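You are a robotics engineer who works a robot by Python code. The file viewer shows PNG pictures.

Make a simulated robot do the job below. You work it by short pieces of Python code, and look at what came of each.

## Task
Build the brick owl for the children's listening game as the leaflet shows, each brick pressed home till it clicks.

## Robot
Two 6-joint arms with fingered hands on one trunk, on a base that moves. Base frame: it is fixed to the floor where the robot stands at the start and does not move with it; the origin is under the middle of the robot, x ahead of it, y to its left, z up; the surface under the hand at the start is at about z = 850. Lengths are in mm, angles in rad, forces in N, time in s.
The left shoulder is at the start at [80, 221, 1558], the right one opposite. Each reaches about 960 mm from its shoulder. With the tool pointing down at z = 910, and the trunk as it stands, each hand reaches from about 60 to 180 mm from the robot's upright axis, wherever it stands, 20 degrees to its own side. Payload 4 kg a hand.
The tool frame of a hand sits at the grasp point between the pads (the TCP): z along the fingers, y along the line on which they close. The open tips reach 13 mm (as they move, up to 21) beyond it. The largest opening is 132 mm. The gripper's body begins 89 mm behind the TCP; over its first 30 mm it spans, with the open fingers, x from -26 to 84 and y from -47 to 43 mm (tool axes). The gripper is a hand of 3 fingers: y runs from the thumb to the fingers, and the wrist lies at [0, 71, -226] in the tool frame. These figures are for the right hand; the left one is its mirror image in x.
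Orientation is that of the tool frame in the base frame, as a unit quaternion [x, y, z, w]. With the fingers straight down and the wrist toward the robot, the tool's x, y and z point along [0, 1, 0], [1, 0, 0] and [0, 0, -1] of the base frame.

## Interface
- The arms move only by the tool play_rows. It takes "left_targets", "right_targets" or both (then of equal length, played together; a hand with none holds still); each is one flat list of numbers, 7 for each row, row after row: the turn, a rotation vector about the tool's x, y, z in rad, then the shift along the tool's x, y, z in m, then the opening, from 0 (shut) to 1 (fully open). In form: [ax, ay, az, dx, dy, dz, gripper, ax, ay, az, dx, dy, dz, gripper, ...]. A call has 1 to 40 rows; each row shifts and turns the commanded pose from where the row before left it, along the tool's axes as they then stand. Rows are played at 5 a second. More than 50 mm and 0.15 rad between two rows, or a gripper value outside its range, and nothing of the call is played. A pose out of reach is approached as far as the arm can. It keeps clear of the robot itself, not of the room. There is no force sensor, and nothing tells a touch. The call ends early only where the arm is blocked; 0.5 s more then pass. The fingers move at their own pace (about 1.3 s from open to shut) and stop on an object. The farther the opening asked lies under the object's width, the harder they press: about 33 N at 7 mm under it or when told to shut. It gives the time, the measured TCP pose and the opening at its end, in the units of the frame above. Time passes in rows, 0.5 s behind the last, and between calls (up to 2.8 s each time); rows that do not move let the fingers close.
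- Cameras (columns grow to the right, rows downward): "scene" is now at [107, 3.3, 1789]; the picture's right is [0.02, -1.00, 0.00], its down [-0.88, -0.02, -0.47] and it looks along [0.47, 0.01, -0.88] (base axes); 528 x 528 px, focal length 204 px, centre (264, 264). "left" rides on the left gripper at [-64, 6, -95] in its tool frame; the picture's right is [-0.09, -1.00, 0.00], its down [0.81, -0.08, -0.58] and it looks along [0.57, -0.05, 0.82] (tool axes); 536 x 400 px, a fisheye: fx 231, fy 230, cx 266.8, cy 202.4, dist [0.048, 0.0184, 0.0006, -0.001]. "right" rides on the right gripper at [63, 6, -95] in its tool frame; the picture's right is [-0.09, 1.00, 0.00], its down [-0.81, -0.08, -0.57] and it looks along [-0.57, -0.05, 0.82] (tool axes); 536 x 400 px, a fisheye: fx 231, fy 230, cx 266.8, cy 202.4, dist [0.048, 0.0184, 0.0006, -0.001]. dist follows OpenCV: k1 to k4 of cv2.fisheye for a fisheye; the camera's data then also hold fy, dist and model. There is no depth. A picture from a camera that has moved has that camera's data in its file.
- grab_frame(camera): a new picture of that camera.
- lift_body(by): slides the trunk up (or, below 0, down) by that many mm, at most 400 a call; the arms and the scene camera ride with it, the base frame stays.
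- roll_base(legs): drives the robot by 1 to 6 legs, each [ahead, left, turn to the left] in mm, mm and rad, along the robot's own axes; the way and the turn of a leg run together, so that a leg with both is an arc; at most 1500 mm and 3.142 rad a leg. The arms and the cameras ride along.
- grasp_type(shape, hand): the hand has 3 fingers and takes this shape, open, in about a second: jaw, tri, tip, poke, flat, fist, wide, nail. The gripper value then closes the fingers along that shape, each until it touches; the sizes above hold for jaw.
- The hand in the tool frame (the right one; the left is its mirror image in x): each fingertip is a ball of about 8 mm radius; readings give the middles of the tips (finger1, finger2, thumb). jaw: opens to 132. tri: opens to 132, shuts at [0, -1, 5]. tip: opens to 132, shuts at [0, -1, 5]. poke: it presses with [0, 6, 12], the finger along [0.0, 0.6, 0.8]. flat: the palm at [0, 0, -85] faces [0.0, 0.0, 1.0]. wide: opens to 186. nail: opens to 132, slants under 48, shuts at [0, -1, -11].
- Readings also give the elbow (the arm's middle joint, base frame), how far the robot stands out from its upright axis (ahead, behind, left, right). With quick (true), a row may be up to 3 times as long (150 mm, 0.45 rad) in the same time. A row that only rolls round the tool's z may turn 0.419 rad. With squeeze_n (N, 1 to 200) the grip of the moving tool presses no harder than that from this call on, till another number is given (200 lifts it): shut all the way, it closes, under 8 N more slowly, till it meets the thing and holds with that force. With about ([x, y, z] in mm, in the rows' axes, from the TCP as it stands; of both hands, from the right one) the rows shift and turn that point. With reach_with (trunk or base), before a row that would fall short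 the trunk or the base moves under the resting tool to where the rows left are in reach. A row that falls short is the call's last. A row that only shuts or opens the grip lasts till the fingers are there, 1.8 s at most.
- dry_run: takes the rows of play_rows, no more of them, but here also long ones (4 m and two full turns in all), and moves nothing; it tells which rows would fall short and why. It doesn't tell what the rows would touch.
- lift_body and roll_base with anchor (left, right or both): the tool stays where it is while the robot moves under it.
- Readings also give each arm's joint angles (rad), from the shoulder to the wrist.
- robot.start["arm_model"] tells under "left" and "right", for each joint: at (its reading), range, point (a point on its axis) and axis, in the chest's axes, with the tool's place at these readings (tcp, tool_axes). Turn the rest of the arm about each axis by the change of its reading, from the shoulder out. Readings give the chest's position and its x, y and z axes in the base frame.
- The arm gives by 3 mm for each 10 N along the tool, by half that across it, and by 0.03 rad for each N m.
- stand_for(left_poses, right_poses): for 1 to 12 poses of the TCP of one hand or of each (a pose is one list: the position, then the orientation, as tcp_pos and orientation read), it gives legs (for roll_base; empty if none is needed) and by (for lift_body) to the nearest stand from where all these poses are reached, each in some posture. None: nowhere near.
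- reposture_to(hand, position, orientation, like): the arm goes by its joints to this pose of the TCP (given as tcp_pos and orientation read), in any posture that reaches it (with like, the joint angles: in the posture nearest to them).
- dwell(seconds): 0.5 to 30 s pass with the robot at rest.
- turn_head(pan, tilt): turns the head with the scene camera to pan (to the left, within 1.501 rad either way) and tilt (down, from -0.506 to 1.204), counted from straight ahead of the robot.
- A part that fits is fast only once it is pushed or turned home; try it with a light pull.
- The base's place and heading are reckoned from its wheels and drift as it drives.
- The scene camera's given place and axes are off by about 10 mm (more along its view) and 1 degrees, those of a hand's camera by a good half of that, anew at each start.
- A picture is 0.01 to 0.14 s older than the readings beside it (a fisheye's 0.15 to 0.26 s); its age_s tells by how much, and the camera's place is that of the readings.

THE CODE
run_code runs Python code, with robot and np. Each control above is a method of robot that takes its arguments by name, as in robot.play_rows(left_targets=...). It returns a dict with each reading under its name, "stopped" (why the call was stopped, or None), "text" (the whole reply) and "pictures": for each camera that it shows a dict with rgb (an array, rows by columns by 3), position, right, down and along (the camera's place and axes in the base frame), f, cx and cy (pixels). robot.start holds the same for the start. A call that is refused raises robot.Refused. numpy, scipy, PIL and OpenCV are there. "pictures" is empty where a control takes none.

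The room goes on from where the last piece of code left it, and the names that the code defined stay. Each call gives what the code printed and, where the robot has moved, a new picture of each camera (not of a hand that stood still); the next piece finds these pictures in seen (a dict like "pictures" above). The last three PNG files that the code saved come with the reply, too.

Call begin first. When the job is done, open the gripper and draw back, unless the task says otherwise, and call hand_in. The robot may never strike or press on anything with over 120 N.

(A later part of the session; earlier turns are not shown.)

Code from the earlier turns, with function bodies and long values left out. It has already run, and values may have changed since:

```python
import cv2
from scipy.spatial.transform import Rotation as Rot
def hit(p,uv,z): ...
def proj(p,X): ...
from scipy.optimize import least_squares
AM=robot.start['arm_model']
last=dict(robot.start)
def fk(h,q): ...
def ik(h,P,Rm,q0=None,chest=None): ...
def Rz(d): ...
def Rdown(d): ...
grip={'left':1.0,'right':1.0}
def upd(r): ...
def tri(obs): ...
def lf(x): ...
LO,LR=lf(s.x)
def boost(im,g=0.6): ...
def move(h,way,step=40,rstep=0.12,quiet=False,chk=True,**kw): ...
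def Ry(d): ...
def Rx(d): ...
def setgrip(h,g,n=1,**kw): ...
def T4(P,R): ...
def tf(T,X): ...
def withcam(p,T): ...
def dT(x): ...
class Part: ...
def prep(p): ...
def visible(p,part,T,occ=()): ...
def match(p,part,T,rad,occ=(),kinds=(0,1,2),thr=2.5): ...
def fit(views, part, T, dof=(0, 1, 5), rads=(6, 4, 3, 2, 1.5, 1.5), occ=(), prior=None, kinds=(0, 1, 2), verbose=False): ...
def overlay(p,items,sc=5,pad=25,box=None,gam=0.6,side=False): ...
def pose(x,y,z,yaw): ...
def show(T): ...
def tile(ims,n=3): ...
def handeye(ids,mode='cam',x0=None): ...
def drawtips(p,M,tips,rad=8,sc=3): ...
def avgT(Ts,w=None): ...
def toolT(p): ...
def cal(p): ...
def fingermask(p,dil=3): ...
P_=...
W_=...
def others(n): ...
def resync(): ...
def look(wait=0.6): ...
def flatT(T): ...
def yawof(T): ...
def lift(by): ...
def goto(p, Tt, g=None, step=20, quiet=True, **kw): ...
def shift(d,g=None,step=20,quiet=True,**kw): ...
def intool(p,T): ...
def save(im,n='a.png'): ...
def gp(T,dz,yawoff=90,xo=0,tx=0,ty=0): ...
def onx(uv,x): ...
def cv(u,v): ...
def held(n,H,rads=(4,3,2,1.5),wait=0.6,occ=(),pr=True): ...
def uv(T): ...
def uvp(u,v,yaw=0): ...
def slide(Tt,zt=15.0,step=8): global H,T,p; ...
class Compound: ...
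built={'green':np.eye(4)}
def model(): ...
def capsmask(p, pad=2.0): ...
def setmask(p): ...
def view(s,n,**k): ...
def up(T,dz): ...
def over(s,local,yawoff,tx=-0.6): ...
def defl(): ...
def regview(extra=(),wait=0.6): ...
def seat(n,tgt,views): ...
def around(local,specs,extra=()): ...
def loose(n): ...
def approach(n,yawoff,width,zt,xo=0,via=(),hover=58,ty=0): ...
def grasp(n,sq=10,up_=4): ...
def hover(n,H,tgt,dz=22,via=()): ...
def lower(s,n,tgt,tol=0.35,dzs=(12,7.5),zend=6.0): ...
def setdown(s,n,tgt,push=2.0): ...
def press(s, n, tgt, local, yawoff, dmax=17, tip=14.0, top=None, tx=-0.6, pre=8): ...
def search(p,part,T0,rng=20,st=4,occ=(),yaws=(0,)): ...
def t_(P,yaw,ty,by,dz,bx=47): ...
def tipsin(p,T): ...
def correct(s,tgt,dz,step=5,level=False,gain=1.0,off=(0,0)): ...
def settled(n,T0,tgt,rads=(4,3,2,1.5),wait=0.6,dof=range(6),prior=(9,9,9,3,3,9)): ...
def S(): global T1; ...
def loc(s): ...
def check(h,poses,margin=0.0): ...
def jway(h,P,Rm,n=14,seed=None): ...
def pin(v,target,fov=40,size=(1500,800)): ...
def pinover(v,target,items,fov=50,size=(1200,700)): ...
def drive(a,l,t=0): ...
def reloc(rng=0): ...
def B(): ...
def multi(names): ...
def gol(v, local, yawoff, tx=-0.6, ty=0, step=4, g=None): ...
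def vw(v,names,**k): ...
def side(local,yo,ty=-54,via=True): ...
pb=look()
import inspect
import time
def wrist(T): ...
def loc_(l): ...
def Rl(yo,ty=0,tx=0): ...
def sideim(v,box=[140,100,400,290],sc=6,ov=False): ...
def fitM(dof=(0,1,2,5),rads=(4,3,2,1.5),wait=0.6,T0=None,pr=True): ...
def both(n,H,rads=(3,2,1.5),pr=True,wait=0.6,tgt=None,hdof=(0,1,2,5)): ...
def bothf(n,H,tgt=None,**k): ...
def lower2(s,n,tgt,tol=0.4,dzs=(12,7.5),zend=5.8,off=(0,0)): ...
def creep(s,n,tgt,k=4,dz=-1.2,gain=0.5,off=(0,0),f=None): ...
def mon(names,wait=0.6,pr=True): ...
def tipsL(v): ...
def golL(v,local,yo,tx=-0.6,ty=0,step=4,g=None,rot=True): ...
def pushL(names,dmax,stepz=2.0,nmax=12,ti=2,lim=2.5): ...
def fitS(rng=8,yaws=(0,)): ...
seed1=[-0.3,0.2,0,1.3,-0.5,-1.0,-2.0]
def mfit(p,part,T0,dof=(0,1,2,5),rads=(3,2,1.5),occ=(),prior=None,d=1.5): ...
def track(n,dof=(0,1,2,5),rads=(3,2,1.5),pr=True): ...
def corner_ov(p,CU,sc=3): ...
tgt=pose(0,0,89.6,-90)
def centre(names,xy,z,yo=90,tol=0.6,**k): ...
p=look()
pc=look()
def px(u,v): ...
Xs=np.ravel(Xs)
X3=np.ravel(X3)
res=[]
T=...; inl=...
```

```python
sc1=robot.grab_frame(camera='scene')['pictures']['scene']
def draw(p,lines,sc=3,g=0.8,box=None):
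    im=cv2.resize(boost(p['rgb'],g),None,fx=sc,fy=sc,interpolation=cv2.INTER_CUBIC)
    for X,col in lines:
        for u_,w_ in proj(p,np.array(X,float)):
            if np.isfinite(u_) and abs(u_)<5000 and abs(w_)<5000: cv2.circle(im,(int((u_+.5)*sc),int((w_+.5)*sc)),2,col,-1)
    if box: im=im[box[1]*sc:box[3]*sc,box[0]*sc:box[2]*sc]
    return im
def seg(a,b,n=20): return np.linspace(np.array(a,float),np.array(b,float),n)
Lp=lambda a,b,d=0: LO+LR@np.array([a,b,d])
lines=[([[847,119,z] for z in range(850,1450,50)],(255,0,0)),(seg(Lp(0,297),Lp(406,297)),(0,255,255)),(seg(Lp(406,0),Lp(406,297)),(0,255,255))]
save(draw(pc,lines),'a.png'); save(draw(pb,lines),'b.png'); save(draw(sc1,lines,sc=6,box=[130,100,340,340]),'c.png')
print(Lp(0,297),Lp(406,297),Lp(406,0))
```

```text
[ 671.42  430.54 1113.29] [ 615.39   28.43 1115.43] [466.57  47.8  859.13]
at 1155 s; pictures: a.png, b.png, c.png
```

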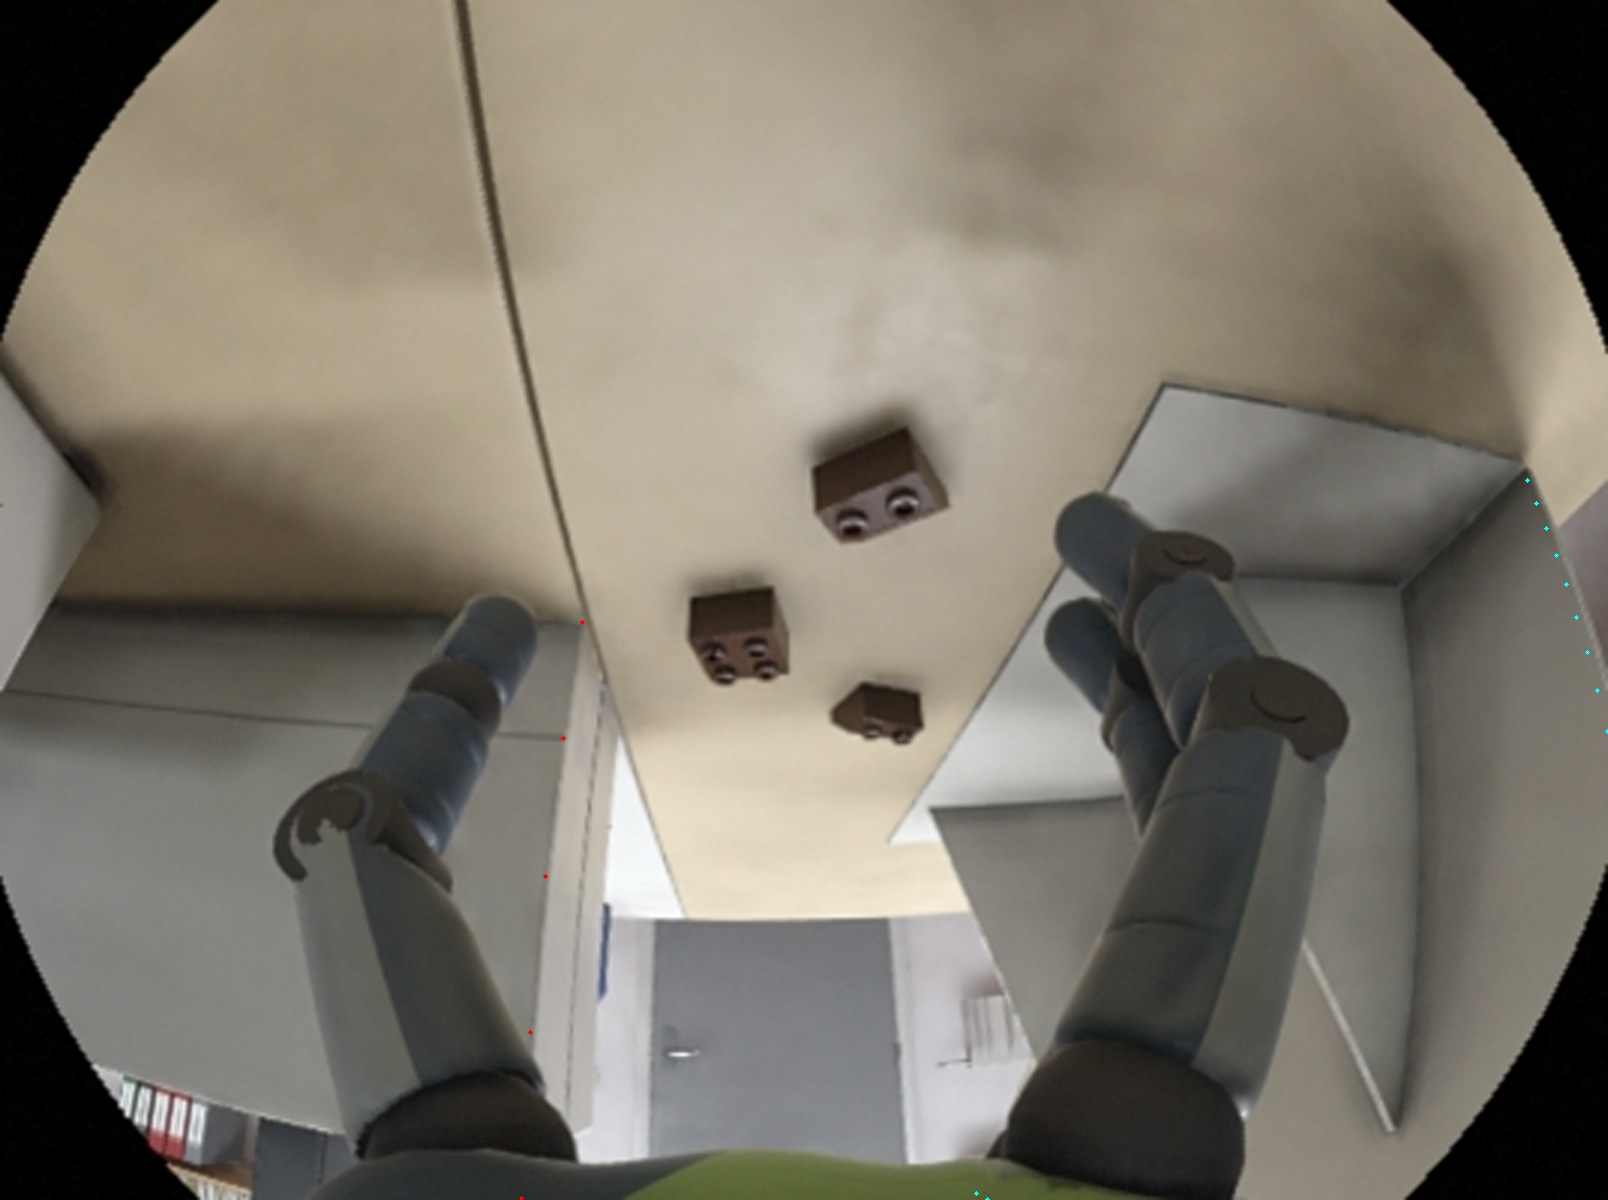

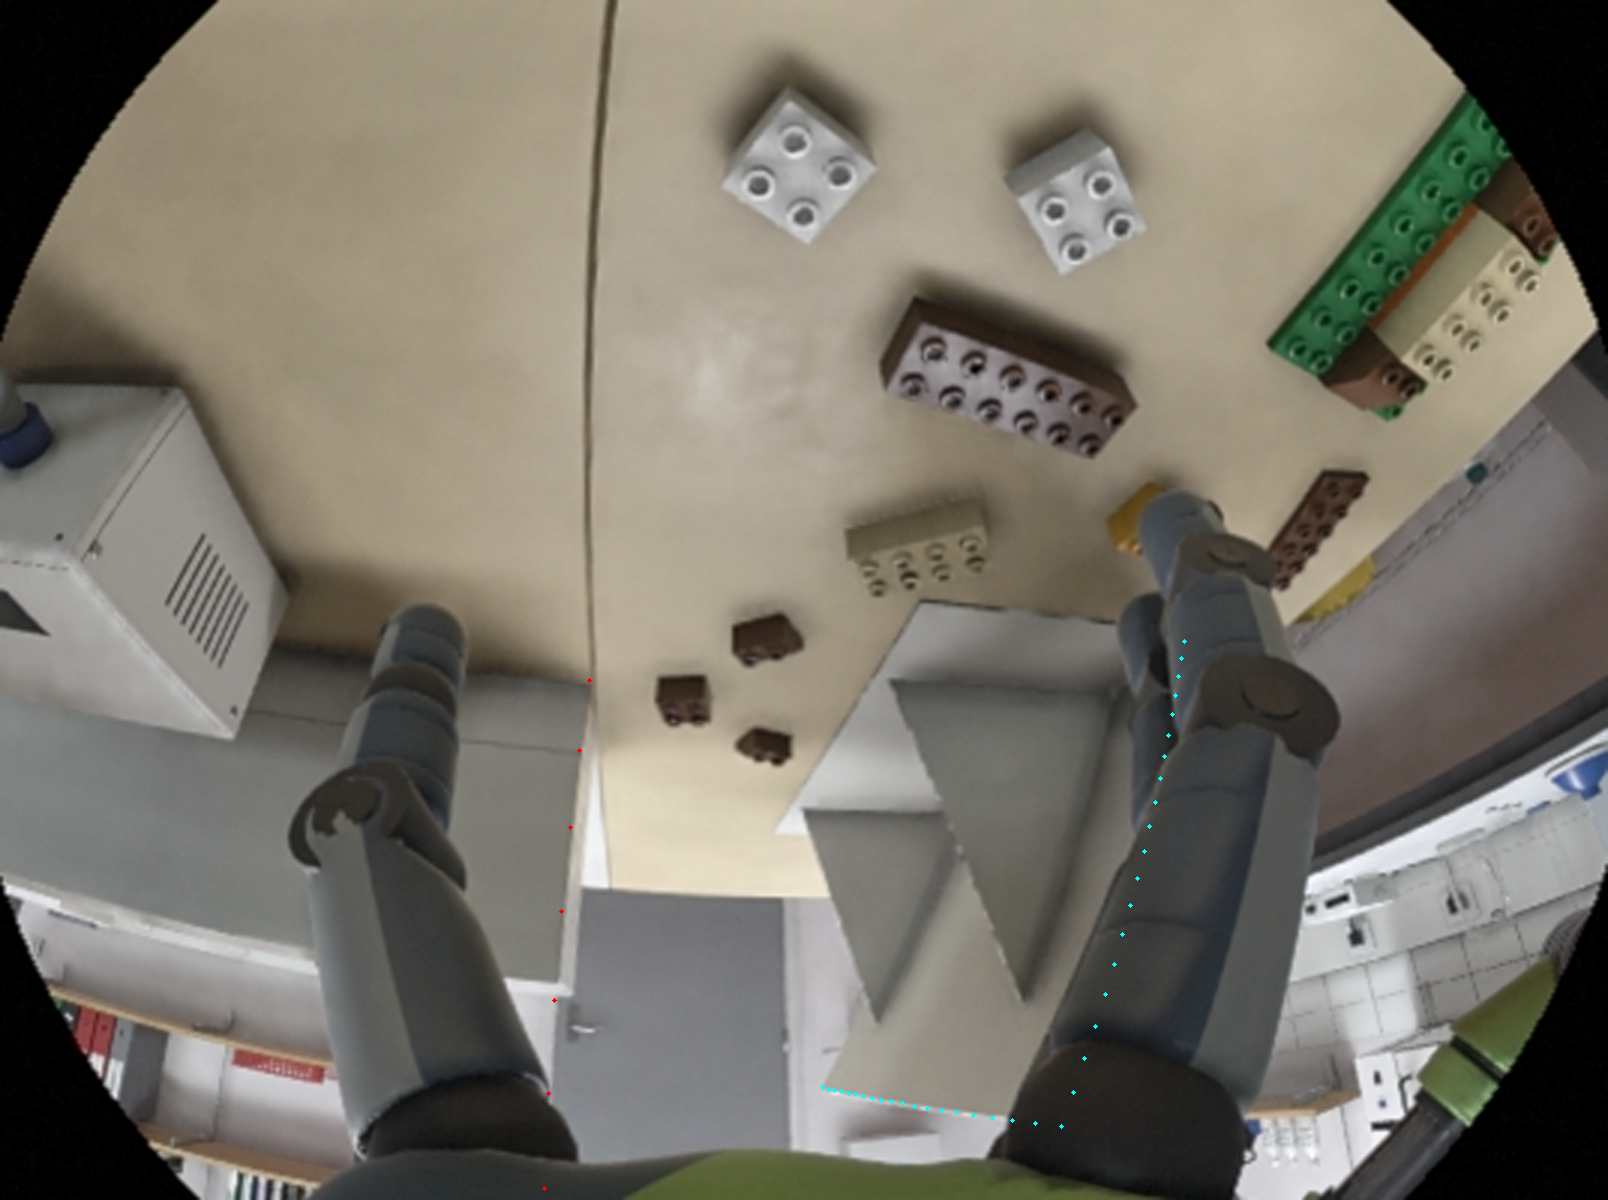

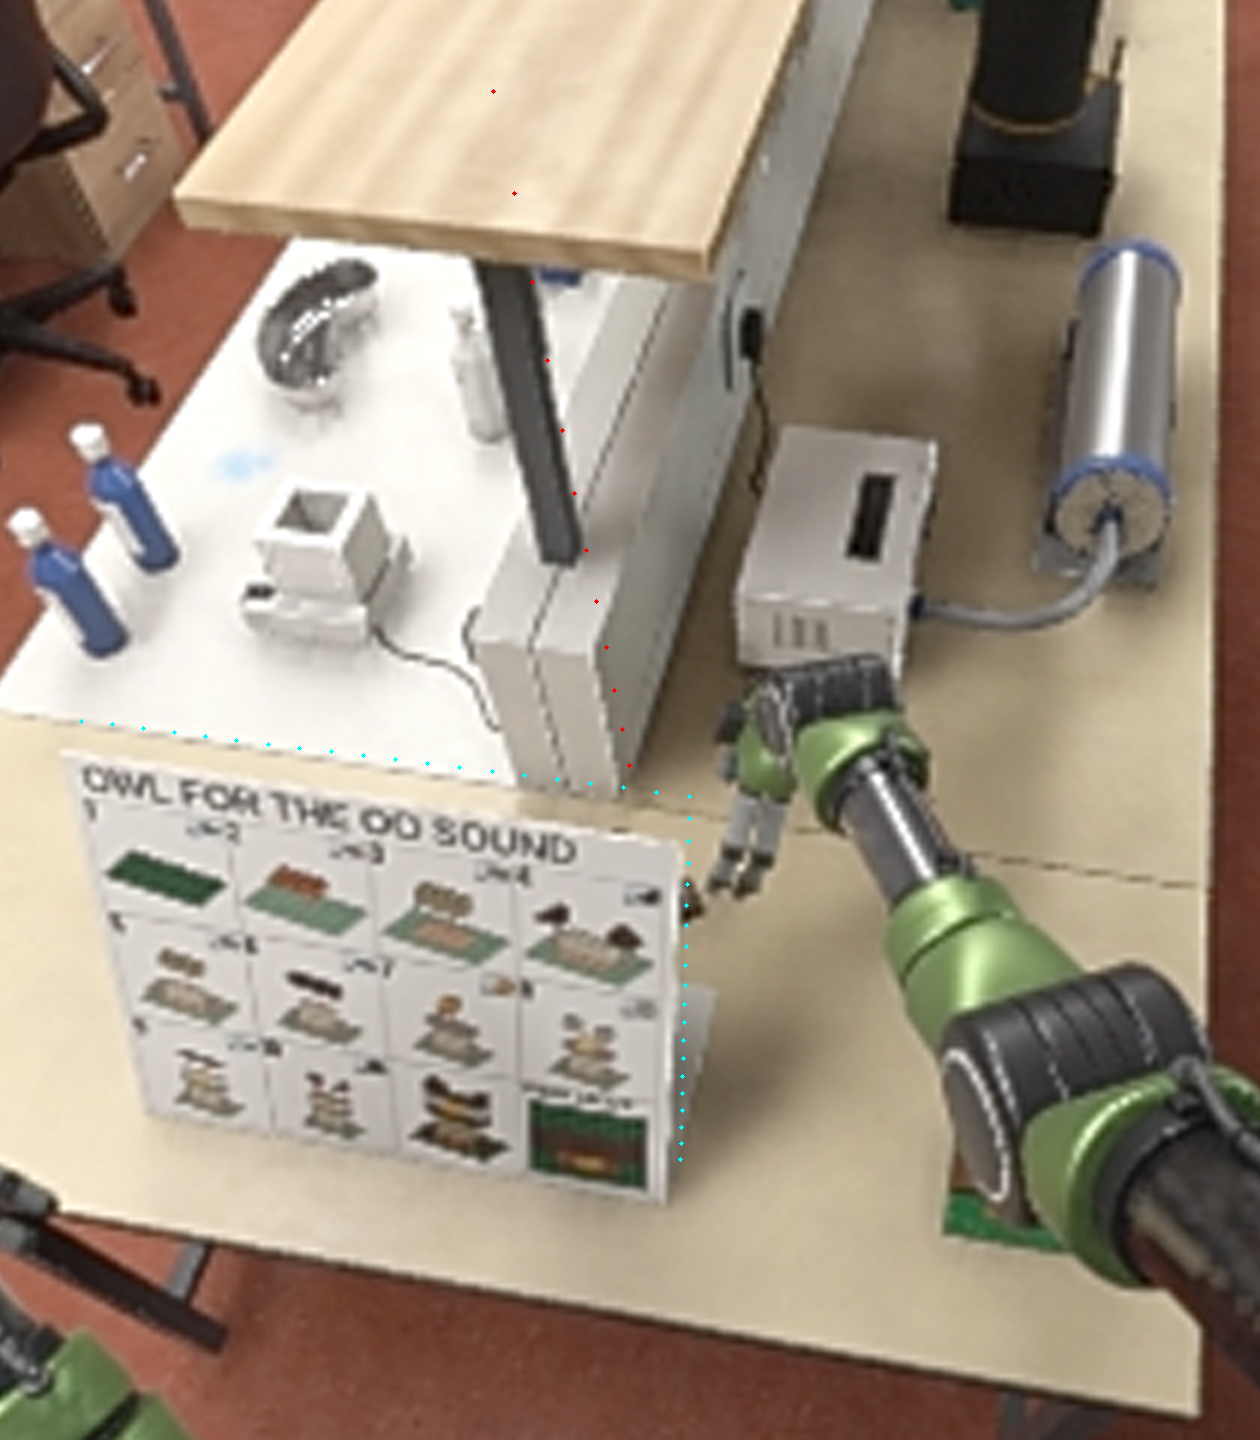

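```python
from scipy.spatial import cKDTree
q=np.array(last['right_joint angles']); o=fk('right',q); print(len(o),o[2])
def quad(a,b,c,st=6):
    a,b,c=map(lambda x:np.array(x,float),(a,b,c))
    s_,t_=np.meshgrid(np.linspace(0,1,int(np.linalg.norm(b-a)/st)+2),np.linspace(0,1,int(np.linalg.norm(c-a)/st)+2))
    return a+s_.reshape(-1,1)*(b-a)+t_.reshape(-1,1)*(c-a)
def trig(a,b,c,st=6):
    a,b,c=map(lambda x:np.array(x,float),(a,b,c)); m=int(max(np.linalg.norm(b-a),np.linalg.norm(c-a))/st)+2
    s_,t_=np.meshgrid(np.linspace(0,1,m),np.linspace(0,1,m)); k=(s_+t_<=1.0001)
    return a+s_[k][:,None]*(b-a)+t_[k][:,None]*(c-a)
ex=np.array([0.99,-0.143,0]); ey=np.array([0.143,0.99,0])
r1=hit(pb,np.array([[893/3,680/3],[803/3,810/3]]),852); print('ribs',r1)
OB={}
OB['board']=np.r_[quad(Lp(-8,-6),Lp(412,-6),Lp(-8,299)),quad(Lp(-8,-6,-5),Lp(412,-6,-5),Lp(-8,299,-5))]
ribs=[]
for e in np.reshape(r1,(-1,3)):
    a=(LR.T@(e-LO))[0]; ribs.append(trig(e,Lp(a,0),Lp(a,250)))
OB['ribs']=np.concatenate(ribs)
D0=np.array([845,117,850.])
OB['duct']=np.r_[quad(D0,D0+105*ey,D0+[0,0,200]),quad(D0,D0+400*ex,D0+[0,0,200],10),quad(D0+[0,0,200],D0+105*ey+[0,0,200],D0+400*ex+[0,0,200],8),quad(D0+35*ey+45*ex+[0,0,200],D0+70*ey+45*ex+[0,0,200],D0+35*ey+45*ex+[0,0,490])]
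S0_=D0-110*ey-20*ex+[0,0,470]
OB['shelf']=np.r_[quad(S0_,S0_+330*ey,S0_+300*ex,12),quad(S0_,S0_+330*ey,S0_+[0,0,60],10)]
B0=hit(pb,np.array([[290/3,590/3],[180/3,388/3]]),851); print('box',B0); B0=np.reshape(B0,(-1,3))
OB['box']=np.r_[quad(B0[0],B0[1],B0[0]+[0,0,120],10),quad(B0[0]+[0,0,120],B0[1]+[0,0,120],B0[0]+250*ex+[0,0,120],10)]
def boxpts(T,a,b,h): return tf(T,np.r_[quad([-a,-b,h],[a,-b,h],[-a,b,h],4)])
OB['spare']=boxpts(pose(784,121,849.4,6),16,16,24)
OB['owl']=np.r_[boxpts(W_['green'],16,48,125),boxpts(W_['green'],32,48,90),boxpts(W_['green'],48,64,30)]
KD={k:cKDTree(v) for k,v in OB.items()}
```

```text
3 [[  74.8  -222.5   103.8 ]
 [  75.1  -222.41    0.2 ]
 [ 144.53 -196.75  -84.66]
 [ 333.24 -127.01 -257.52]
 [ 427.31  -92.32 -315.46]
 [ 641.45  -13.14 -359.48]
 [ 685.88    6.9  -409.76]]
ribs [[648.24 109.62 852.  ]
 [684.76 370.25 852.  ]]
box [[1018.38   24.85  851.  ]
 [1000.47 -124.83  851.  ]]
at 1155 s; pictures: none, as the robot has not moved
```

```python
rg=np.array(AM['right']['range']); idx=[0,1,3,4,5,6]
def ik2(P,Rm,q0,chest,hd):
    C=Rz(hd); Pc=C.T@(np.array(P)-chest); Rc=C.T@Rm
    x0=np.clip(np.array(q0,float)[idx],rg[idx,0]+1e-3,rg[idx,1]-1e-3)
    def f(x):
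        q=np.zeros(7); q[idx]=x; p,R,_=fk('right',q)
        return np.r_[p-Pc,200*Rot.from_matrix(R.T@Rc).as_rotvec()]
    lo=rg[idx,0].copy(); lo[2]=0.3
    x0[2]=max(x0[2],0.31)
    s=least_squares(f,x0,bounds=(lo,rg[idx,1]),max_nfev=40)
    q=np.zeros(7); q[idx]=s.x; return q,np.linalg.norm(s.fun)
def spheres(q,chest,hd,w=40):
    p,R,pts=fk('right',q); C=Rz(hd); pts=pts@C.T+chest; G=T4(C@p+chest,C@R); S=[]
    def cap(a,b,r,nm):
        k=int(np.linalg.norm(np.array(b)-a)/12)+2
        for x in np.linspace(a,b,k): S.append((*x,r,nm))
    cap(pts[1],pts[3],58,0); S.append((*pts[3],78,1)); cap(pts[3],pts[4],52,1)
    d=(pts[5]-pts[4])/np.linalg.norm(pts[5]-pts[4])
    cap(pts[4],pts[5],42,2); S.append((*pts[5],60,3)); cap(pts[5],pts[6],45,4)
    t=lambda x: tf(G,x)
    cap(pts[6],t([0,0,-115]),46,4); cap(t([30,6,-125]),t([66,6,-105]),26,5)
    h=w/2+8
    for x in (-12,12):
        cap(t([x,30,-95]),t([x,28+h*0.5,-42]),17,6); cap(t([x,28+h*0.5,-42]),t([x,h,5]),11,6)
    cap(t([0,-30,-95]),t([0,-28-h*0.55,-42]),17,7); cap(t([0,-28-h*0.55,-42]),t([0,-h,5]),11,7)
    return np.array(S)
NM=['upper','elbow','fore','wrist','hand','cam','fingers','thumb']
def clear(q,chest,hd,w=40,skip=()):
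    S=spheres(q,chest,hd,w); out=[]
    for k,t in KD.items():
        if k in skip: continue
        d=t.query(S[:,:3])[0]-S[:,3]; i=d.argmin(); out.append((round(float(d[i])),k,NM[int(S[i,4])]))
    return sorted(out)
print(clear(q,np.array(last['chest position']),-0.5,100))
W_['s2']=pose(732.5,55,849.4,117); W_['s3']=pose(731,199,849.4,61.5)
G2=gp(W_['s2'],18.7,-90,-0.9,-0.6,-12); G3=gp(W_['s3'],18.7,-90,-0.9,-0.6,-12)
print(wrist(G2),wrist(G3))
for nm,G in (('s2',G2),('s3',G3)):
  for bx,by,hd in ((50,-50,45),(50,-50,70),(100,0,60),(100,100,60),(150,100,45),(150,0,45)):
    best=None
    for cz in range(1350,1590,25):
        ch=np.array([bx,by,cz],float)
        q1,e=ik2(G[:3,3],G[:3,:3],[np.radians(hd-25),0.7,0,0.6,0,-1.8,0],ch,hd)
        if e<0.5 and abs(q1[5])<1.97:
            c=clear(q1,ch,hd,skip=('spare',))
            if best is None or c[0][0]>best[0][0][0] or (c[0][0]==best[0][0][0] and c[1][0]>best[0][1][0]): best=(c[:3],cz,q1)
    print(nm,bx,by,hd,best)
```

```text
[(62, 'board', 'wrist'), (98, 'duct', 'thumb'), (103, 'spare', 'thumb'), (104, 'ribs', 'fingers'), (164, 'shelf', 'wrist'), (170, 'owl', 'elbow'), (178, 'box', 'thumb')]
[ 772.77  127.25 1089.89] [ 813.35  206.73 1089.89]
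s2 50 -50 45 ([(-7, 'board', 'fore'), (23, 'duct', 'wrist'), (47, 'ribs', 'cam')], 1500, array([ 0.28,  0.72,  0.  ,  0.49, -0.15, -1.91,  0.11]))
s2 50 -50 70 ([(6, 'board', 'fore'), (23, 'duct', 'wrist'), (47, 'ribs', 'cam')], 1575, array([ 0.87,  0.57,  0.  ,  0.53, -0.24, -1.77, -0.  ]))
s2 100 0 60 ([(-16, 'board', 'fore'), (23, 'duct', 'wrist'), (42, 'ribs', 'fore')], 1575, array([ 0.68,  0.35,  0.  ,  0.9 , -0.24, -1.92, -0.03]))
s2 100 100 60 ([(-27, 'board', 'fore'), (22, 'ribs', 'fore'), (23, 'duct', 'wrist')], 1575, array([ 0.89,  0.25,  0.  ,  1.03, -0.38, -1.9 , -0.24]))
s2 150 100 45 ([(-27, 'board', 'fore'), (23, 'duct', 'wrist'), (29, 'ribs', 'fore')], 1575, array([ 0.48,  0.2 ,  0.  ,  1.11, -0.29, -1.96, -0.11]))
s2 150 0 45 ([(-13, 'board', 'fore'), (23, 'duct', 'wrist'), (47, 'ribs', 'cam')], 1575, array([ 0.28,  0.34,  0.  ,  0.91, -0.15, -1.95,  0.11]))
s3 50 -50 45 ([(-28, 'board', 'elbow'), (0, 'duct', 'wrist'), (25, 'ribs', 'elbow')], 1375, array([ 0.21,  0.99,  0.  ,  0.36,  0.52, -1.84,  1.17]))
s3 50 -50 70 ([(0, 'duct', 'wrist'), (14, 'board', 'fore'), (58, 'ribs', 'elbow')], 1500, array([ 0.76,  0.78,  0.  ,  0.37,  0.44, -1.72,  0.97]))
s3 100 0 60 ([(0, 'duct', 'wrist'), (20, 'board', 'fore'), (65, 'ribs', 'elbow')], 1550, array([ 0.57,  0.63,  0.  ,  0.5 ,  0.45, -1.69,  0.98]))
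s3 100 100 60 ([(0, 'duct', 'wrist'), (8, 'board', 'fore'), (59, 'ribs', 'elbow')], 1575, array([ 0.74,  0.48,  0.  ,  0.68,  0.36, -1.78,  0.84]))
s3 150 100 45 ([(0, 'duct', 'wrist'), (8, 'board', 'fore'), (52, 'ribs', 'elbow')], 1575, array([ 0.35,  0.45,  0.  ,  0.73,  0.43, -1.76,  0.96]))
s3 150 0 45 ([(0, 'duct', 'wrist'), (29, 'board', 'elbow'), (78, 'ribs', 'elbow')], 1550, array([ 0.18,  0.66,  0.  ,  0.43,  0.51, -1.61,  1.06]))
at 1155 s; pictures: none, as the robot has not moved
```

```python
move('right',[([745,-60,950],Rdown(180)@Ry(-15)),([690,-150,980],Rdown(170)@Ry(-5))],step=25)
ims=[]
for sh in ('tip','tri'):
    upd(robot.grasp_type(shape=sh,hand='right')); grip['right']=1.0
    for w in (42,30):
        r=setgrip('right',w/132,n=8); print(sh,w,r['right_gripper_width'],r['right_fingertips'])
    ims.append(cv2.resize(boost(look()['rgb'][100:400,100:440],0.8),None,fx=2,fy=2))
save(tile(ims,2))
```

```text
right t 1157.3 pos [ 691.4 -150.5  979.5] err [ 1.4 -0.5 -0.5] rot err(deg) [ 0.1  -0.29 -0.33] w 100.7
tip 42 41.8 [[11.3, 28.7, 5.8], [-11.8, 27.6, 4.6], [0.3, -29.6, 4.3]]
tip 30 30.9 [[11.1, 22.9, 5.7], [-12.1, 22.7, 4.8], [-0.7, -24.0, 4.1]]
tri 42 41.6 [[12.4, 28.7, 5.0], [-11.9, 28.8, 5.3], [-0.4, -29.7, 4.5]]
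tri 30 30.4 [[12.6, 22.9, 4.8], [-11.5, 22.5, 5.1], [0.0, -23.9, 3.8]]
at 1171 s; pictures: scene, right, a.png
```

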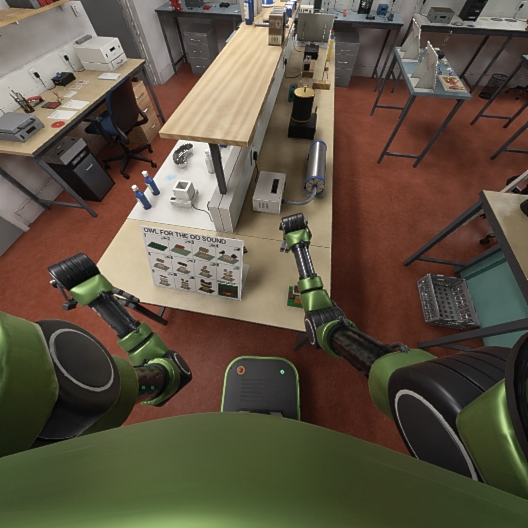

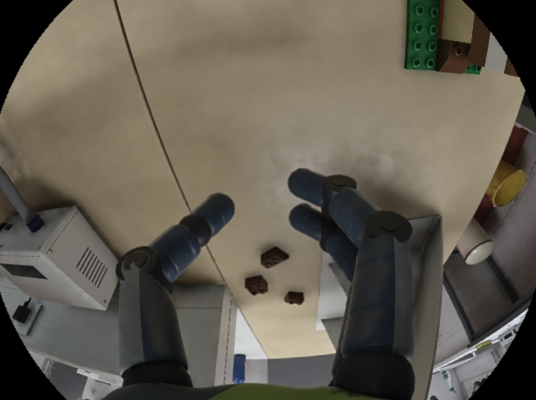

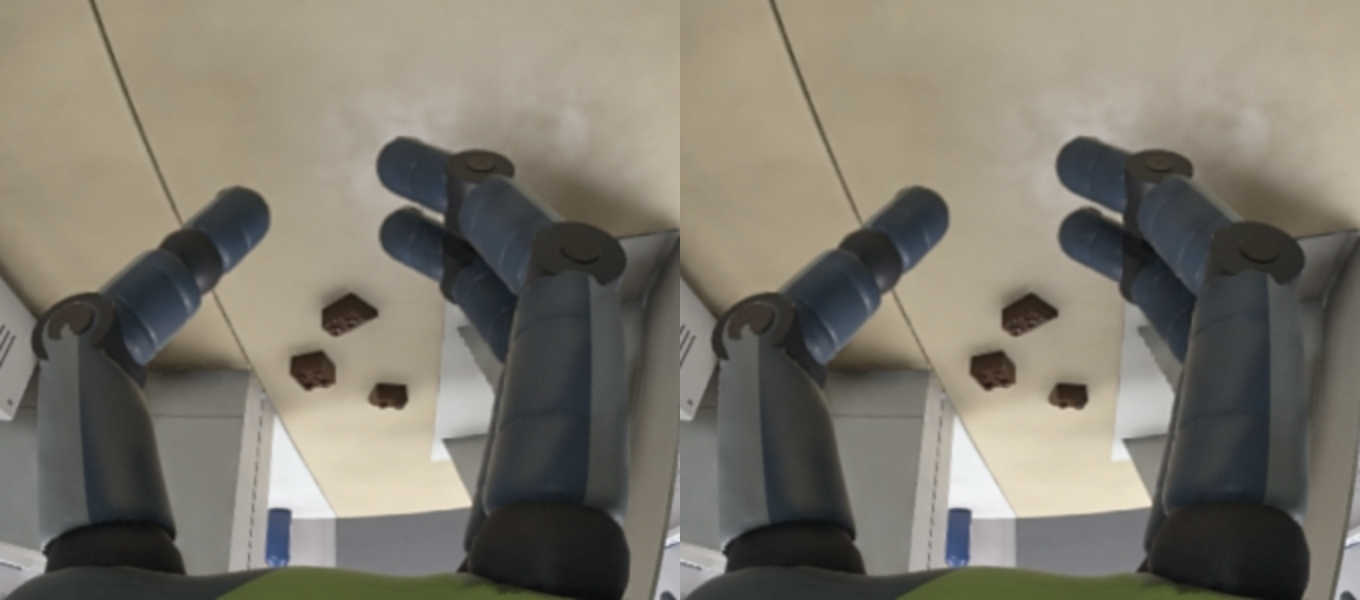

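```python
upd(robot.grasp_type(shape='jaw',hand='right')); grip['right']=1.0
def slopegrasp(T,yo,lean,tx=-0.6,zf=9.9):
    # lean>0: the low-end finger is the higher one ("wrong" way). yo=-90: slope falls toward +tool x
    ty=lean if yo==-90 else -lean
    R=Rdown(yawof(T)+yo)@Rx(tx)@Ry(ty)
    tips=np.array([[12,24,5.2],[-12,24,5.2],[0,-24,4.2]])@R.T
    loc=tips@T[:3,:3]
    x0=-14.5-loc[:2,0].min(); z0=zf-loc[:,2].min()
    return T4(tf(T,[x0,-loc[:,1].max()/2-loc[:,1].min()/2,z0]),R)
t0=time.time()
for nm,yo,leans in (('s3',-90,(5,12,18)),('s2',-90,(0,10,16)),('s2',90,(8,16))):
  for bx,by,hd in ((50,-60,65),(50,-200,80),(50,-330,90),(120,0,45)):
   for lean in leans:
    G=slopegrasp(W_[nm],yo,lean); best=None
    for cz in range(1580,1290,-40):
        ch=np.array([bx,by,cz],float)
        seeds=[[np.radians(hd-35),0.7,0,0.6,0.3,-1.6,0.6]] if yo==-90 else [[np.radians(hd-25),0.7,0,0.6,0,-0.6,-2.8]]
        q1,e=ik2(G[:3,3],G[:3,:3],seeds[0],ch,hd)
        if e<0.5 and abs(q1[5])<1.97:
            c=clear(q1,ch,hd,skip=('spare',)); best=(c[:3],cz,q1); break
    if best: print(nm,yo,lean,(bx,by,hd),best)
print(time.time()-t0)
```

```text
s3 -90 5 (50, -60, 65) ([(-2, 'board', 'fore'), (20, 'duct', 'wrist'), (51, 'ribs', 'fore')], 1540, array([ 0.7 ,  0.61,  0.  ,  0.58,  0.58, -1.58,  0.79]))
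s3 -90 12 (50, -60, 65) ([(19, 'board', 'fore'), (27, 'duct', 'wrist'), (65, 'ribs', 'hand')], 1580, array([ 0.73,  0.67,  0.  ,  0.3 ,  0.65, -1.37,  0.56]))
s3 -90 18 (50, -60, 65) ([(-5, 'board', 'fore'), (37, 'duct', 'wrist'), (54, 'ribs', 'hand')], 1580, array([ 0.76,  0.53,  0.  ,  0.55,  0.7 , -1.43,  0.53]))
s3 -90 5 (50, -200, 80) ([(1, 'board', 'fore'), (20, 'duct', 'wrist'), (60, 'ribs', 'fore')], 1500, array([ 0.84,  0.75,  0.  ,  0.45,  0.62, -1.53,  0.89]))
s3 -90 12 (50, -200, 80) ([(-27, 'board', 'fore'), (27, 'duct', 'wrist'), (51, 'ribs', 'fore')], 1500, array([ 0.86,  0.59,  0.  ,  0.72,  0.67, -1.57,  0.86]))
s3 -90 18 (50, -200, 80) ([(-12, 'board', 'fore'), (37, 'duct', 'wrist'), (54, 'ribs', 'hand')], 1540, array([ 0.89,  0.6 ,  0.  ,  0.57,  0.73, -1.41,  0.67]))
s3 -90 5 (50, -330, 90) ([(-37, 'board', 'fore'), (20, 'duct', 'wrist'), (51, 'ribs', 'fore')], 1380, array([ 0.9 ,  0.87,  0.  ,  0.58,  0.66, -1.67,  1.13]))
s3 -90 12 (50, -330, 90) ([(-31, 'board', 'fore'), (27, 'duct', 'wrist'), (59, 'ribs', 'fore')], 1420, array([ 0.92,  0.77,  0.  ,  0.64,  0.7 , -1.57,  1.01]))
s3 -90 18 (50, -330, 90) ([(-23, 'board', 'fore'), (37, 'duct', 'wrist'), (54, 'ribs', 'hand')], 1460, array([ 0.94,  0.73,  0.  ,  0.58,  0.75, -1.44,  0.86]))
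s3 -90 5 (120, 0, 45) ([(14, 'board', 'fore'), (20, 'duct', 'wrist'), (67, 'ribs', 'fore')], 1580, array([ 0.28,  0.54,  0.  ,  0.56,  0.61, -1.48,  0.79]))
s3 -90 12 (120, 0, 45) ([(-6, 'board', 'fore'), (27, 'duct', 'wrist'), (57, 'ribs', 'fore')], 1580, array([ 0.31,  0.43,  0.  ,  0.75,  0.66, -1.49,  0.73]))
s3 -90 18 (120, 0, 45) ([(-19, 'board', 'fore'), (37, 'duct', 'wrist'), (54, 'ribs', 'hand')], 1580, array([ 0.34,  0.36,  0.  ,  0.84,  0.71, -1.47,  0.65]))
s2 -90 0 (50, -60, 65) ([(-5, 'board', 'fore'), (13, 'duct', 'wrist'), (56, 'ribs', 'cam')], 1540, array([ 0.82,  0.55,  0.  ,  0.68, -0.11, -1.91, -0.15]))
s2 -90 10 (50, -60, 65) ([(11, 'board', 'fore'), (26, 'duct', 'wrist'), (69, 'ribs', 'cam')], 1540, array([ 0.89,  0.6 ,  0.  ,  0.59, -0.02, -1.89, -0.29]))
s2 -90 16 (50, -60, 65) ([(27, 'board', 'elbow'), (39, 'duct', 'wrist'), (78, 'ribs', 'cam')], 1540, array([ 0.93,  0.66,  0.  ,  0.46,  0.03, -1.85, -0.37]))
s2 -90 0 (120, 0, 45) ([(10, 'board', 'fore'), (13, 'duct', 'wrist'), (56, 'ribs', 'cam')], 1580, array([ 0.4 ,  0.46,  0.  ,  0.69, -0.06, -1.84, -0.08]))
s2 -90 10 (120, 0, 45) ([(25, 'board', 'fore'), (26, 'duct', 'wrist'), (69, 'ribs', 'cam')], 1580, array([ 0.48,  0.49,  0.  ,  0.64,  0.02, -1.84, -0.23]))
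s2 -90 16 (120, 0, 45) ([(39, 'board', 'elbow'), (39, 'duct', 'wrist'), (78, 'ribs', 'cam')], 1580, array([ 0.53,  0.54,  0.  ,  0.54,  0.07, -1.81, -0.33]))
5.536474704742432
at 1172 s; pictures: scene, right
```

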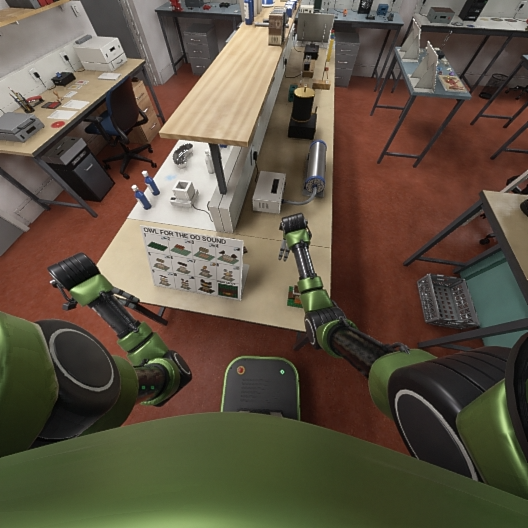

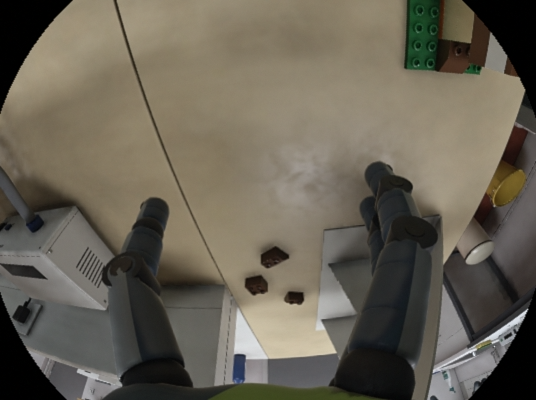

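```python
def pinch2(T,phi,skew=0,px_=-4.0,pz=11.5,w=32):
    # two-point pinch (thumb and the finger at tool x=-12); the hand comes from behind the slope's high end, leaning by phi
    h=w/2+8; f=np.array([-12,h,5.2]); t=np.array([0,-h-0.5,4.2]); f0=np.array([-12,24,0.]); e=(f0-np.array([0,-24.5,0])); e/=np.linalg.norm(e)
    Rt=np.c_[np.cross(e,[0,0,1]),e,[0,0,1]]          # pinch frame in the tool
    Rp=Rdown(yawof(T)-90+skew)@Ry(phi)
    R=Rp@Rt.T; m=(f+t)/2
    return T4(tf(T,[px_,0,pz])-R@m,R)
def evalG(G,bx,by,hd,czs=range(1580,1190,-20),skip=(),seed=None,w=40):
    best=None; q0=seed or [np.radians(hd-35),0.7,0,0.6,0.5,-1.2,0.3]
    for cz in czs:
        ch=np.array([bx,by,cz],float)
        q1,e=ik2(G[:3,3],G[:3,:3],q0,ch,hd)
        if e<0.5 and abs(q1[5])<1.95 and abs(q1[6])<2.95 and q1[3]>0.45:
            c=clear(q1,ch,hd,skip=skip,w=w); return (c[:4],cz,q1)
for nm,sks in (('s3',(0,10)),('s2',(0,-10))):
  for bx,by,hd in ((45,-100,30),(45,-100,50),(45,-200,65)):
   for phi in (35,45,55):
    for sk in sks:
     b=evalG(pinch2(W_[nm],phi,sk),bx,by,hd)
     if b: print(nm,(bx,by,hd),phi,sk,b)
```

```text
s3 (45, -100, 30) 35 0 ([(-13, 'board', 'fore'), (19, 'spare', 'fingers'), (29, 'ribs', 'hand'), (64, 'duct', 'wrist')], 1440, array([-0.03,  0.76,  0.  ,  0.53,  0.78, -1.4 ,  0.41]))
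s3 (45, -100, 30) 35 10 ([(-4, 'board', 'fore'), (21, 'spare', 'fingers'), (37, 'ribs', 'hand'), (42, 'duct', 'wrist')], 1400, array([-0.02,  0.81,  0.  ,  0.56,  0.74, -1.59,  0.33]))
s3 (45, -100, 30) 45 0 ([(7, 'board', 'fore'), (14, 'spare', 'fingers'), (15, 'ribs', 'hand'), (79, 'duct', 'fingers')], 1460, array([-0.  ,  0.69,  0.  ,  0.52,  0.91, -1.3 ,  0.2 ]))
s3 (45, -100, 30) 45 10 ([(14, 'spare', 'fingers'), (18, 'board', 'fore'), (27, 'ribs', 'hand'), (68, 'duct', 'wrist')], 1420, array([ 0.02,  0.74,  0.  ,  0.56,  0.85, -1.5 ,  0.15]))
s3 (45, -100, 30) 55 0 ([(4, 'ribs', 'hand'), (9, 'spare', 'fingers'), (28, 'board', 'fore'), (82, 'duct', 'fingers')], 1460, array([ 0.02,  0.62,  0.  ,  0.56,  1.04, -1.24,  0.01]))
s3 (45, -100, 30) 55 10 ([(7, 'spare', 'fingers'), (19, 'ribs', 'hand'), (41, 'board', 'fore'), (74, 'duct', 'fingers')], 1420, array([ 0.05,  0.67,  0.  ,  0.58,  0.98, -1.45, -0.02]))
s3 (45, -100, 50) 35 0 ([(-22, 'board', 'fore'), (19, 'spare', 'fingers'), (29, 'ribs', 'hand'), (64, 'duct', 'wrist')], 1540, array([ 0.39,  0.61,  0.  ,  0.47,  0.8 , -1.31,  0.22]))
s3 (45, -100, 50) 35 10 ([(-20, 'board', 'fore'), (21, 'spare', 'fingers'), (37, 'ribs', 'hand'), (42, 'duct', 'wrist')], 1500, array([ 0.4 ,  0.6 ,  0.  ,  0.62,  0.73, -1.53,  0.19]))
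s3 (45, -100, 50) 45 0 ([(-6, 'board', 'fore'), (14, 'spare', 'fingers'), (15, 'ribs', 'hand'), (79, 'duct', 'fingers')], 1540, array([ 0.42,  0.53,  0.  ,  0.55,  0.92, -1.27,  0.04]))
s3 (45, -100, 50) 45 10 ([(-1, 'board', 'fore'), (14, 'spare', 'fingers'), (27, 'ribs', 'hand'), (68, 'duct', 'wrist')], 1520, array([ 0.45,  0.62,  0.  ,  0.45,  0.85, -1.4 , -0.07]))
s3 (45, -100, 50) 55 0 ([(4, 'ribs', 'hand'), (9, 'spare', 'fingers'), (14, 'board', 'fore'), (82, 'duct', 'fingers')], 1540, array([ 0.46,  0.51,  0.  ,  0.47,  1.07, -1.21, -0.21]))
s3 (45, -100, 50) 55 10 ([(7, 'spare', 'fingers'), (19, 'ribs', 'hand'), (26, 'board', 'fore'), (74, 'duct', 'fingers')], 1500, array([ 0.49,  0.52,  0.  ,  0.6 ,  0.96, -1.44, -0.18]))
s3 (45, -200, 65) 35 0 ([(-16, 'board', 'fore'), (19, 'spare', 'fingers'), (29, 'ribs', 'hand'), (64, 'duct', 'wrist')], 1520, array([ 0.57,  0.58,  0.  ,  0.6 ,  0.8 , -1.32,  0.34]))
s3 (45, -200, 65) 35 10 ([(-9, 'board', 'fore'), (21, 'spare', 'fingers'), (37, 'ribs', 'hand'), (42, 'duct', 'wrist')], 1500, array([ 0.59,  0.65,  0.  ,  0.54,  0.75, -1.46,  0.22]))
s3 (45, -200, 65) 45 0 ([(1, 'board', 'fore'), (14, 'spare', 'fingers'), (15, 'ribs', 'hand'), (79, 'duct', 'fingers')], 1540, array([ 0.6 ,  0.57,  0.  ,  0.46,  0.95, -1.19,  0.06]))
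s3 (45, -200, 65) 45 10 ([(13, 'board', 'fore'), (14, 'spare', 'fingers'), (27, 'ribs', 'hand'), (68, 'duct', 'wrist')], 1500, array([ 0.63,  0.57,  0.  ,  0.62,  0.86, -1.42,  0.06]))
s3 (45, -200, 65) 55 0 ([(4, 'ribs', 'hand'), (9, 'spare', 'fingers'), (26, 'board', 'fore'), (82, 'duct', 'fingers')], 1520, array([ 0.63,  0.45,  0.  ,  0.65,  1.06, -1.2 , -0.06]))
s3 (45, -200, 65) 55 10 ([(7, 'spare', 'fingers'), (19, 'ribs', 'hand'), (35, 'board', 'fore'), (74, 'duct', 'fingers')], 1500, array([ 0.67,  0.54,  0.  ,  0.57,  1.  , -1.37, -0.16]))
at 1172 s; pictures: none, as the robot has not moved
```

```python
for nm,sks in (('s3',(6,12)),('s2',(0,-10,-20))):
  for bx,by,hd in ((44,-54,0),(44,-54,15),(44,-120,20)):
   for phi in (45,52):
    for sk in sks:
     b=evalG(pinch2(W_[nm],phi,sk),bx,by,hd,czs=range(1500,1150,-10))
     if b: print(nm,(bx,by,hd),phi,sk,b)
```

```text
s3 (44, -54, 0) 45 6 ([(13, 'spare', 'fingers'), (19, 'board', 'fore'), (22, 'ribs', 'hand'), (61, 'owl', 'elbow')], 1230, array([-0.47,  1.08,  0.  ,  0.46,  0.86, -1.63,  0.35]))
s3 (44, -54, 0) 45 12 ([(14, 'spare', 'fingers'), (28, 'board', 'fore'), (29, 'ribs', 'hand'), (32, 'owl', 'elbow')], 1160, array([-0.46,  1.18,  0.  ,  0.45,  0.86, -1.78,  0.35]))
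s3 (44, -54, 0) 52 6 ([(9, 'spare', 'fingers'), (15, 'ribs', 'hand'), (33, 'board', 'fore'), (62, 'owl', 'elbow')], 1260, array([-0.45,  1.01,  0.  ,  0.46,  0.94, -1.55,  0.21]))
s3 (44, -54, 0) 52 12 ([(9, 'spare', 'fingers'), (24, 'ribs', 'hand'), (31, 'owl', 'elbow'), (42, 'board', 'fore')], 1200, array([-0.44,  1.09,  0.  ,  0.48,  0.93, -1.7 ,  0.22]))
s3 (44, -54, 15) 45 6 ([(11, 'board', 'fore'), (13, 'spare', 'fingers'), (22, 'ribs', 'hand'), (75, 'duct', 'fingers')], 1380, array([-0.21,  0.84,  0.  ,  0.47,  0.86, -1.49,  0.19]))
s3 (44, -54, 15) 45 12 ([(14, 'spare', 'fingers'), (16, 'board', 'fore'), (29, 'ribs', 'hand'), (64, 'duct', 'wrist')], 1350, array([-0.2 ,  0.9 ,  0.  ,  0.47,  0.83, -1.6 ,  0.14]))
s3 (44, -54, 15) 52 6 ([(9, 'spare', 'fingers'), (15, 'ribs', 'hand'), (26, 'board', 'fore'), (76, 'duct', 'fingers')], 1390, array([-0.18,  0.81,  0.  ,  0.45,  0.95, -1.43,  0.04]))
s3 (44, -54, 15) 52 12 ([(9, 'spare', 'fingers'), (24, 'ribs', 'hand'), (34, 'board', 'fore'), (72, 'duct', 'fingers')], 1350, array([-0.17,  0.83,  0.  ,  0.54,  0.92, -1.58,  0.06]))
s3 (44, -120, 20) 45 6 ([(13, 'spare', 'fingers'), (22, 'ribs', 'hand'), (24, 'board', 'fore'), (75, 'duct', 'fingers')], 1350, array([-0.21,  0.86,  0.  ,  0.53,  0.87, -1.47,  0.3 ]))
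s3 (44, -120, 20) 45 12 ([(14, 'spare', 'fingers'), (29, 'ribs', 'hand'), (30, 'board', 'fore'), (64, 'duct', 'wrist')], 1320, array([-0.19,  0.92,  0.  ,  0.51,  0.85, -1.58,  0.25]))
s3 (44, -120, 20) 52 6 ([(9, 'spare', 'fingers'), (15, 'ribs', 'hand'), (37, 'board', 'fore'), (76, 'duct', 'fingers')], 1370, array([-0.19,  0.83,  0.  ,  0.47,  0.96, -1.38,  0.12]))
s3 (44, -120, 20) 52 12 ([(9, 'spare', 'fingers'), (24, 'ribs', 'hand'), (44, 'board', 'fore'), (72, 'duct', 'fingers')], 1340, array([-0.17,  0.89,  0.  ,  0.45,  0.93, -1.5 ,  0.09]))
at 1172 s; pictures: none, as the robot has not moved
```

```python
def spheres(q,chest,hd,w=40):
    p,R,pts=fk('right',q); C=Rz(hd); pts=pts@C.T+chest; G=T4(C@p+chest,C@R); S=[]
    def cap(a,b,r,nm,r2=None):
        k=int(np.linalg.norm(np.array(b)-a)/10)+2
        for x,rr in zip(np.linspace(a,b,k),np.linspace(r,r2 or r,k)): S.append((*x,rr,nm))
    cap(pts[1],pts[3],58,0); S.append((*pts[3],78,1)); cap(pts[3],pts[4],52,1)
    cap(pts[4],pts[5],42,2); S.append((*pts[5],60,3)); cap(pts[5],pts[6],45,4)
    t=lambda x: tf(G,x)
    cap(pts[6],t([0,0,-125]),46,4); cap(t([30,6,-125]),t([66,6,-105]),26,5)
    h=w/2+8; dy=np.interp(w,[0,32,48,64,96,132],[19,15,13,11.4,5.6,0]); py=np.interp(w,[0,32,48,64,96,132],[40,47.6,51,55,58.5,63])
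    for x,sg,nm in ((12,1,6),(-12,1,6),(0,-1,7)):
        P4=[[x,sg*h,5],[x,sg*(h+dy),-15.5],[x,sg*py,-47],[x,sg*35,-95]]; rr=[9,11,13,16]
        for a in range(3): cap(t(P4[a]),t(P4[a+1]),rr[a],nm,rr[a+1])
    return np.array(S)
def pinch2(T,phi,skew=0,px_=-4.0,pz=11.5,w=32,typ=1):
    sg=-1 if typ==1 else 1
    h=w/2+8; f=np.array([sg*12,h,5.2]); t=np.array([0,-h-0.5,4.2]); e=np.array([sg*12,48.5,0.]); e/=np.linalg.norm(e)
    Rt=np.c_[np.cross(e,[0,0,1]),e,[0,0,1]]
    Rp=Rdown(yawof(T)+sg*90+skew)@Ry(-sg*phi)
    R=Rp@Rt.T; m=(f+t)/2
    return T4(tf(T,[px_,0,pz])-R@m,R)
for bx,by,hd in ((44,-54,0),(40,-90,22)):
   for phi in (18,25):
    for sk in (0,-8):
     G=pinch2(W_['s2'],phi,sk,typ=2)
     b=evalG(G,bx,by,hd,czs=range(1560,1150,-10),seed=[np.radians(hd-25),0.7,0,0.6,0,-0.6,-2.8])
     print('s2',(bx,by,hd),phi,sk,b, tf(np.linalg.inv(W_['s2'])@G,np.array([[12,24,5.2],[-12,24,5.2],[0,-24.5,4.2]])).round(1).tolist())
for phi in (42,48):
    for sk in (8,14):
     G=pinch2(W_['s3'],phi,sk); print('s3',phi,sk,evalG(G,40,-90,22,czs=range(1500,1150,-10)))
```

```text
s2 (44, -54, 0) 18 0 ([(31, 'spare', 'thumb'), (32, 'board', 'fore'), (66, 'ribs', 'fingers'), (72, 'duct', 'thumb')], 1410, array([-0.41,  0.82,  0.  ,  0.58,  0.19, -0.74, -2.94])) [[-3.8, 25.0, 11.0], [18.3, 19.2, 18.2], [-4.2, -25.0, 12.0]]
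s2 (44, -54, 0) 18 -8 ([(22, 'board', 'wrist'), (36, 'spare', 'thumb'), (62, 'ribs', 'fingers'), (77, 'duct', 'thumb')], 1430, array([-0.43,  0.81,  0.  ,  0.53,  0.05, -0.66, -2.72])) [[-0.4, 24.7, 11.0], [20.8, 15.9, 18.2], [-7.6, -24.7, 12.0]]
s2 (44, -54, 0) 25 0 ([(32, 'spare', 'thumb'), (58, 'board', 'wrist'), (61, 'owl', 'elbow'), (67, 'ribs', 'fingers')], 1350, array([-0.37,  0.77,  0.  ,  0.82,  0.31, -0.95, -2.94])) [[-3.8, 25.0, 11.0], [17.3, 19.2, 20.9], [-4.2, -25.0, 12.0]]
s2 (44, -54, 0) 25 -8 ([(37, 'spare', 'thumb'), (46, 'board', 'wrist'), (65, 'ribs', 'fingers'), (80, 'duct', 'thumb')], 1430, array([-0.39,  0.82,  0.  ,  0.49,  0.26, -0.63, -2.85])) [[-0.3, 24.7, 11.0], [19.8, 16.1, 20.9], [-7.7, -24.7, 12.0]]
s2 (40, -90, 22) 18 0 ([(31, 'spare', 'thumb'), (33, 'board', 'fore'), (66, 'ribs', 'fingers'), (72, 'duct', 'thumb')], 1520, array([-0.07,  0.63,  0.  ,  0.59,  0.19, -0.55, -2.94])) [[-3.8, 25.0, 11.0], [18.3, 19.2, 18.2], [-4.2, -25.0, 12.0]]
s2 (40, -90, 22) 18 -8 ([(22, 'board', 'wrist'), (36, 'spare', 'thumb'), (62, 'ribs', 'fingers'), (77, 'duct', 'thumb')], 1540, array([-0.09,  0.66,  0.  ,  0.46,  0.01, -0.44, -2.66])) [[-0.4, 24.7, 11.0], [20.8, 15.9, 18.2], [-7.6, -24.7, 12.0]]
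s2 (40, -90, 22) 25 0 ([(32, 'spare', 'thumb'), (58, 'board', 'wrist'), (67, 'ribs', 'fingers'), (74, 'duct', 'thumb')], 1450, array([-0.02,  0.53,  0.  ,  0.95,  0.31, -0.83, -2.95])) [[-3.8, 25.0, 11.0], [17.3, 19.2, 20.9], [-4.2, -25.0, 12.0]]
s2 (40, -90, 22) 25 -8 ([(37, 'spare', 'thumb'), (46, 'board', 'wrist'), (65, 'ribs', 'fingers'), (80, 'duct', 'thumb')], 1530, array([-0.04,  0.63,  0.  ,  0.53,  0.28, -0.48, -2.86])) [[-0.3, 24.7, 11.0], [19.8, 16.1, 20.9], [-7.7, -24.7, 12.0]]
s3 42 8 ([(10, 'board', 'fore'), (19, 'spare', 'fingers'), (26, 'ribs', 'hand'), (65, 'duct', 'wrist')], 1380, array([-0.13,  0.86,  0.  ,  0.46,  0.83, -1.5 ,  0.23]))
s3 42 14 ([(15, 'board', 'fore'), (21, 'spare', 'fingers'), (33, 'ribs', 'hand'), (51, 'duct', 'wrist')], 1350, array([-0.12,  0.91,  0.  ,  0.46,  0.8 , -1.62,  0.19]))
s3 48 8 ([(14, 'spare', 'fingers'), (20, 'ribs', 'hand'), (23, 'board', 'fore'), (72, 'duct', 'fingers')], 1390, array([-0.11,  0.82,  0.  ,  0.47,  0.9 , -1.45,  0.12]))
s3 48 14 ([(17, 'spare', 'fingers'), (29, 'board', 'fore'), (29, 'ribs', 'hand'), (67, 'duct', 'wrist')], 1360, array([-0.1 ,  0.87,  0.  ,  0.47,  0.87, -1.57,  0.09]))
at 1172 s; pictures: none, as the robot has not moved
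```

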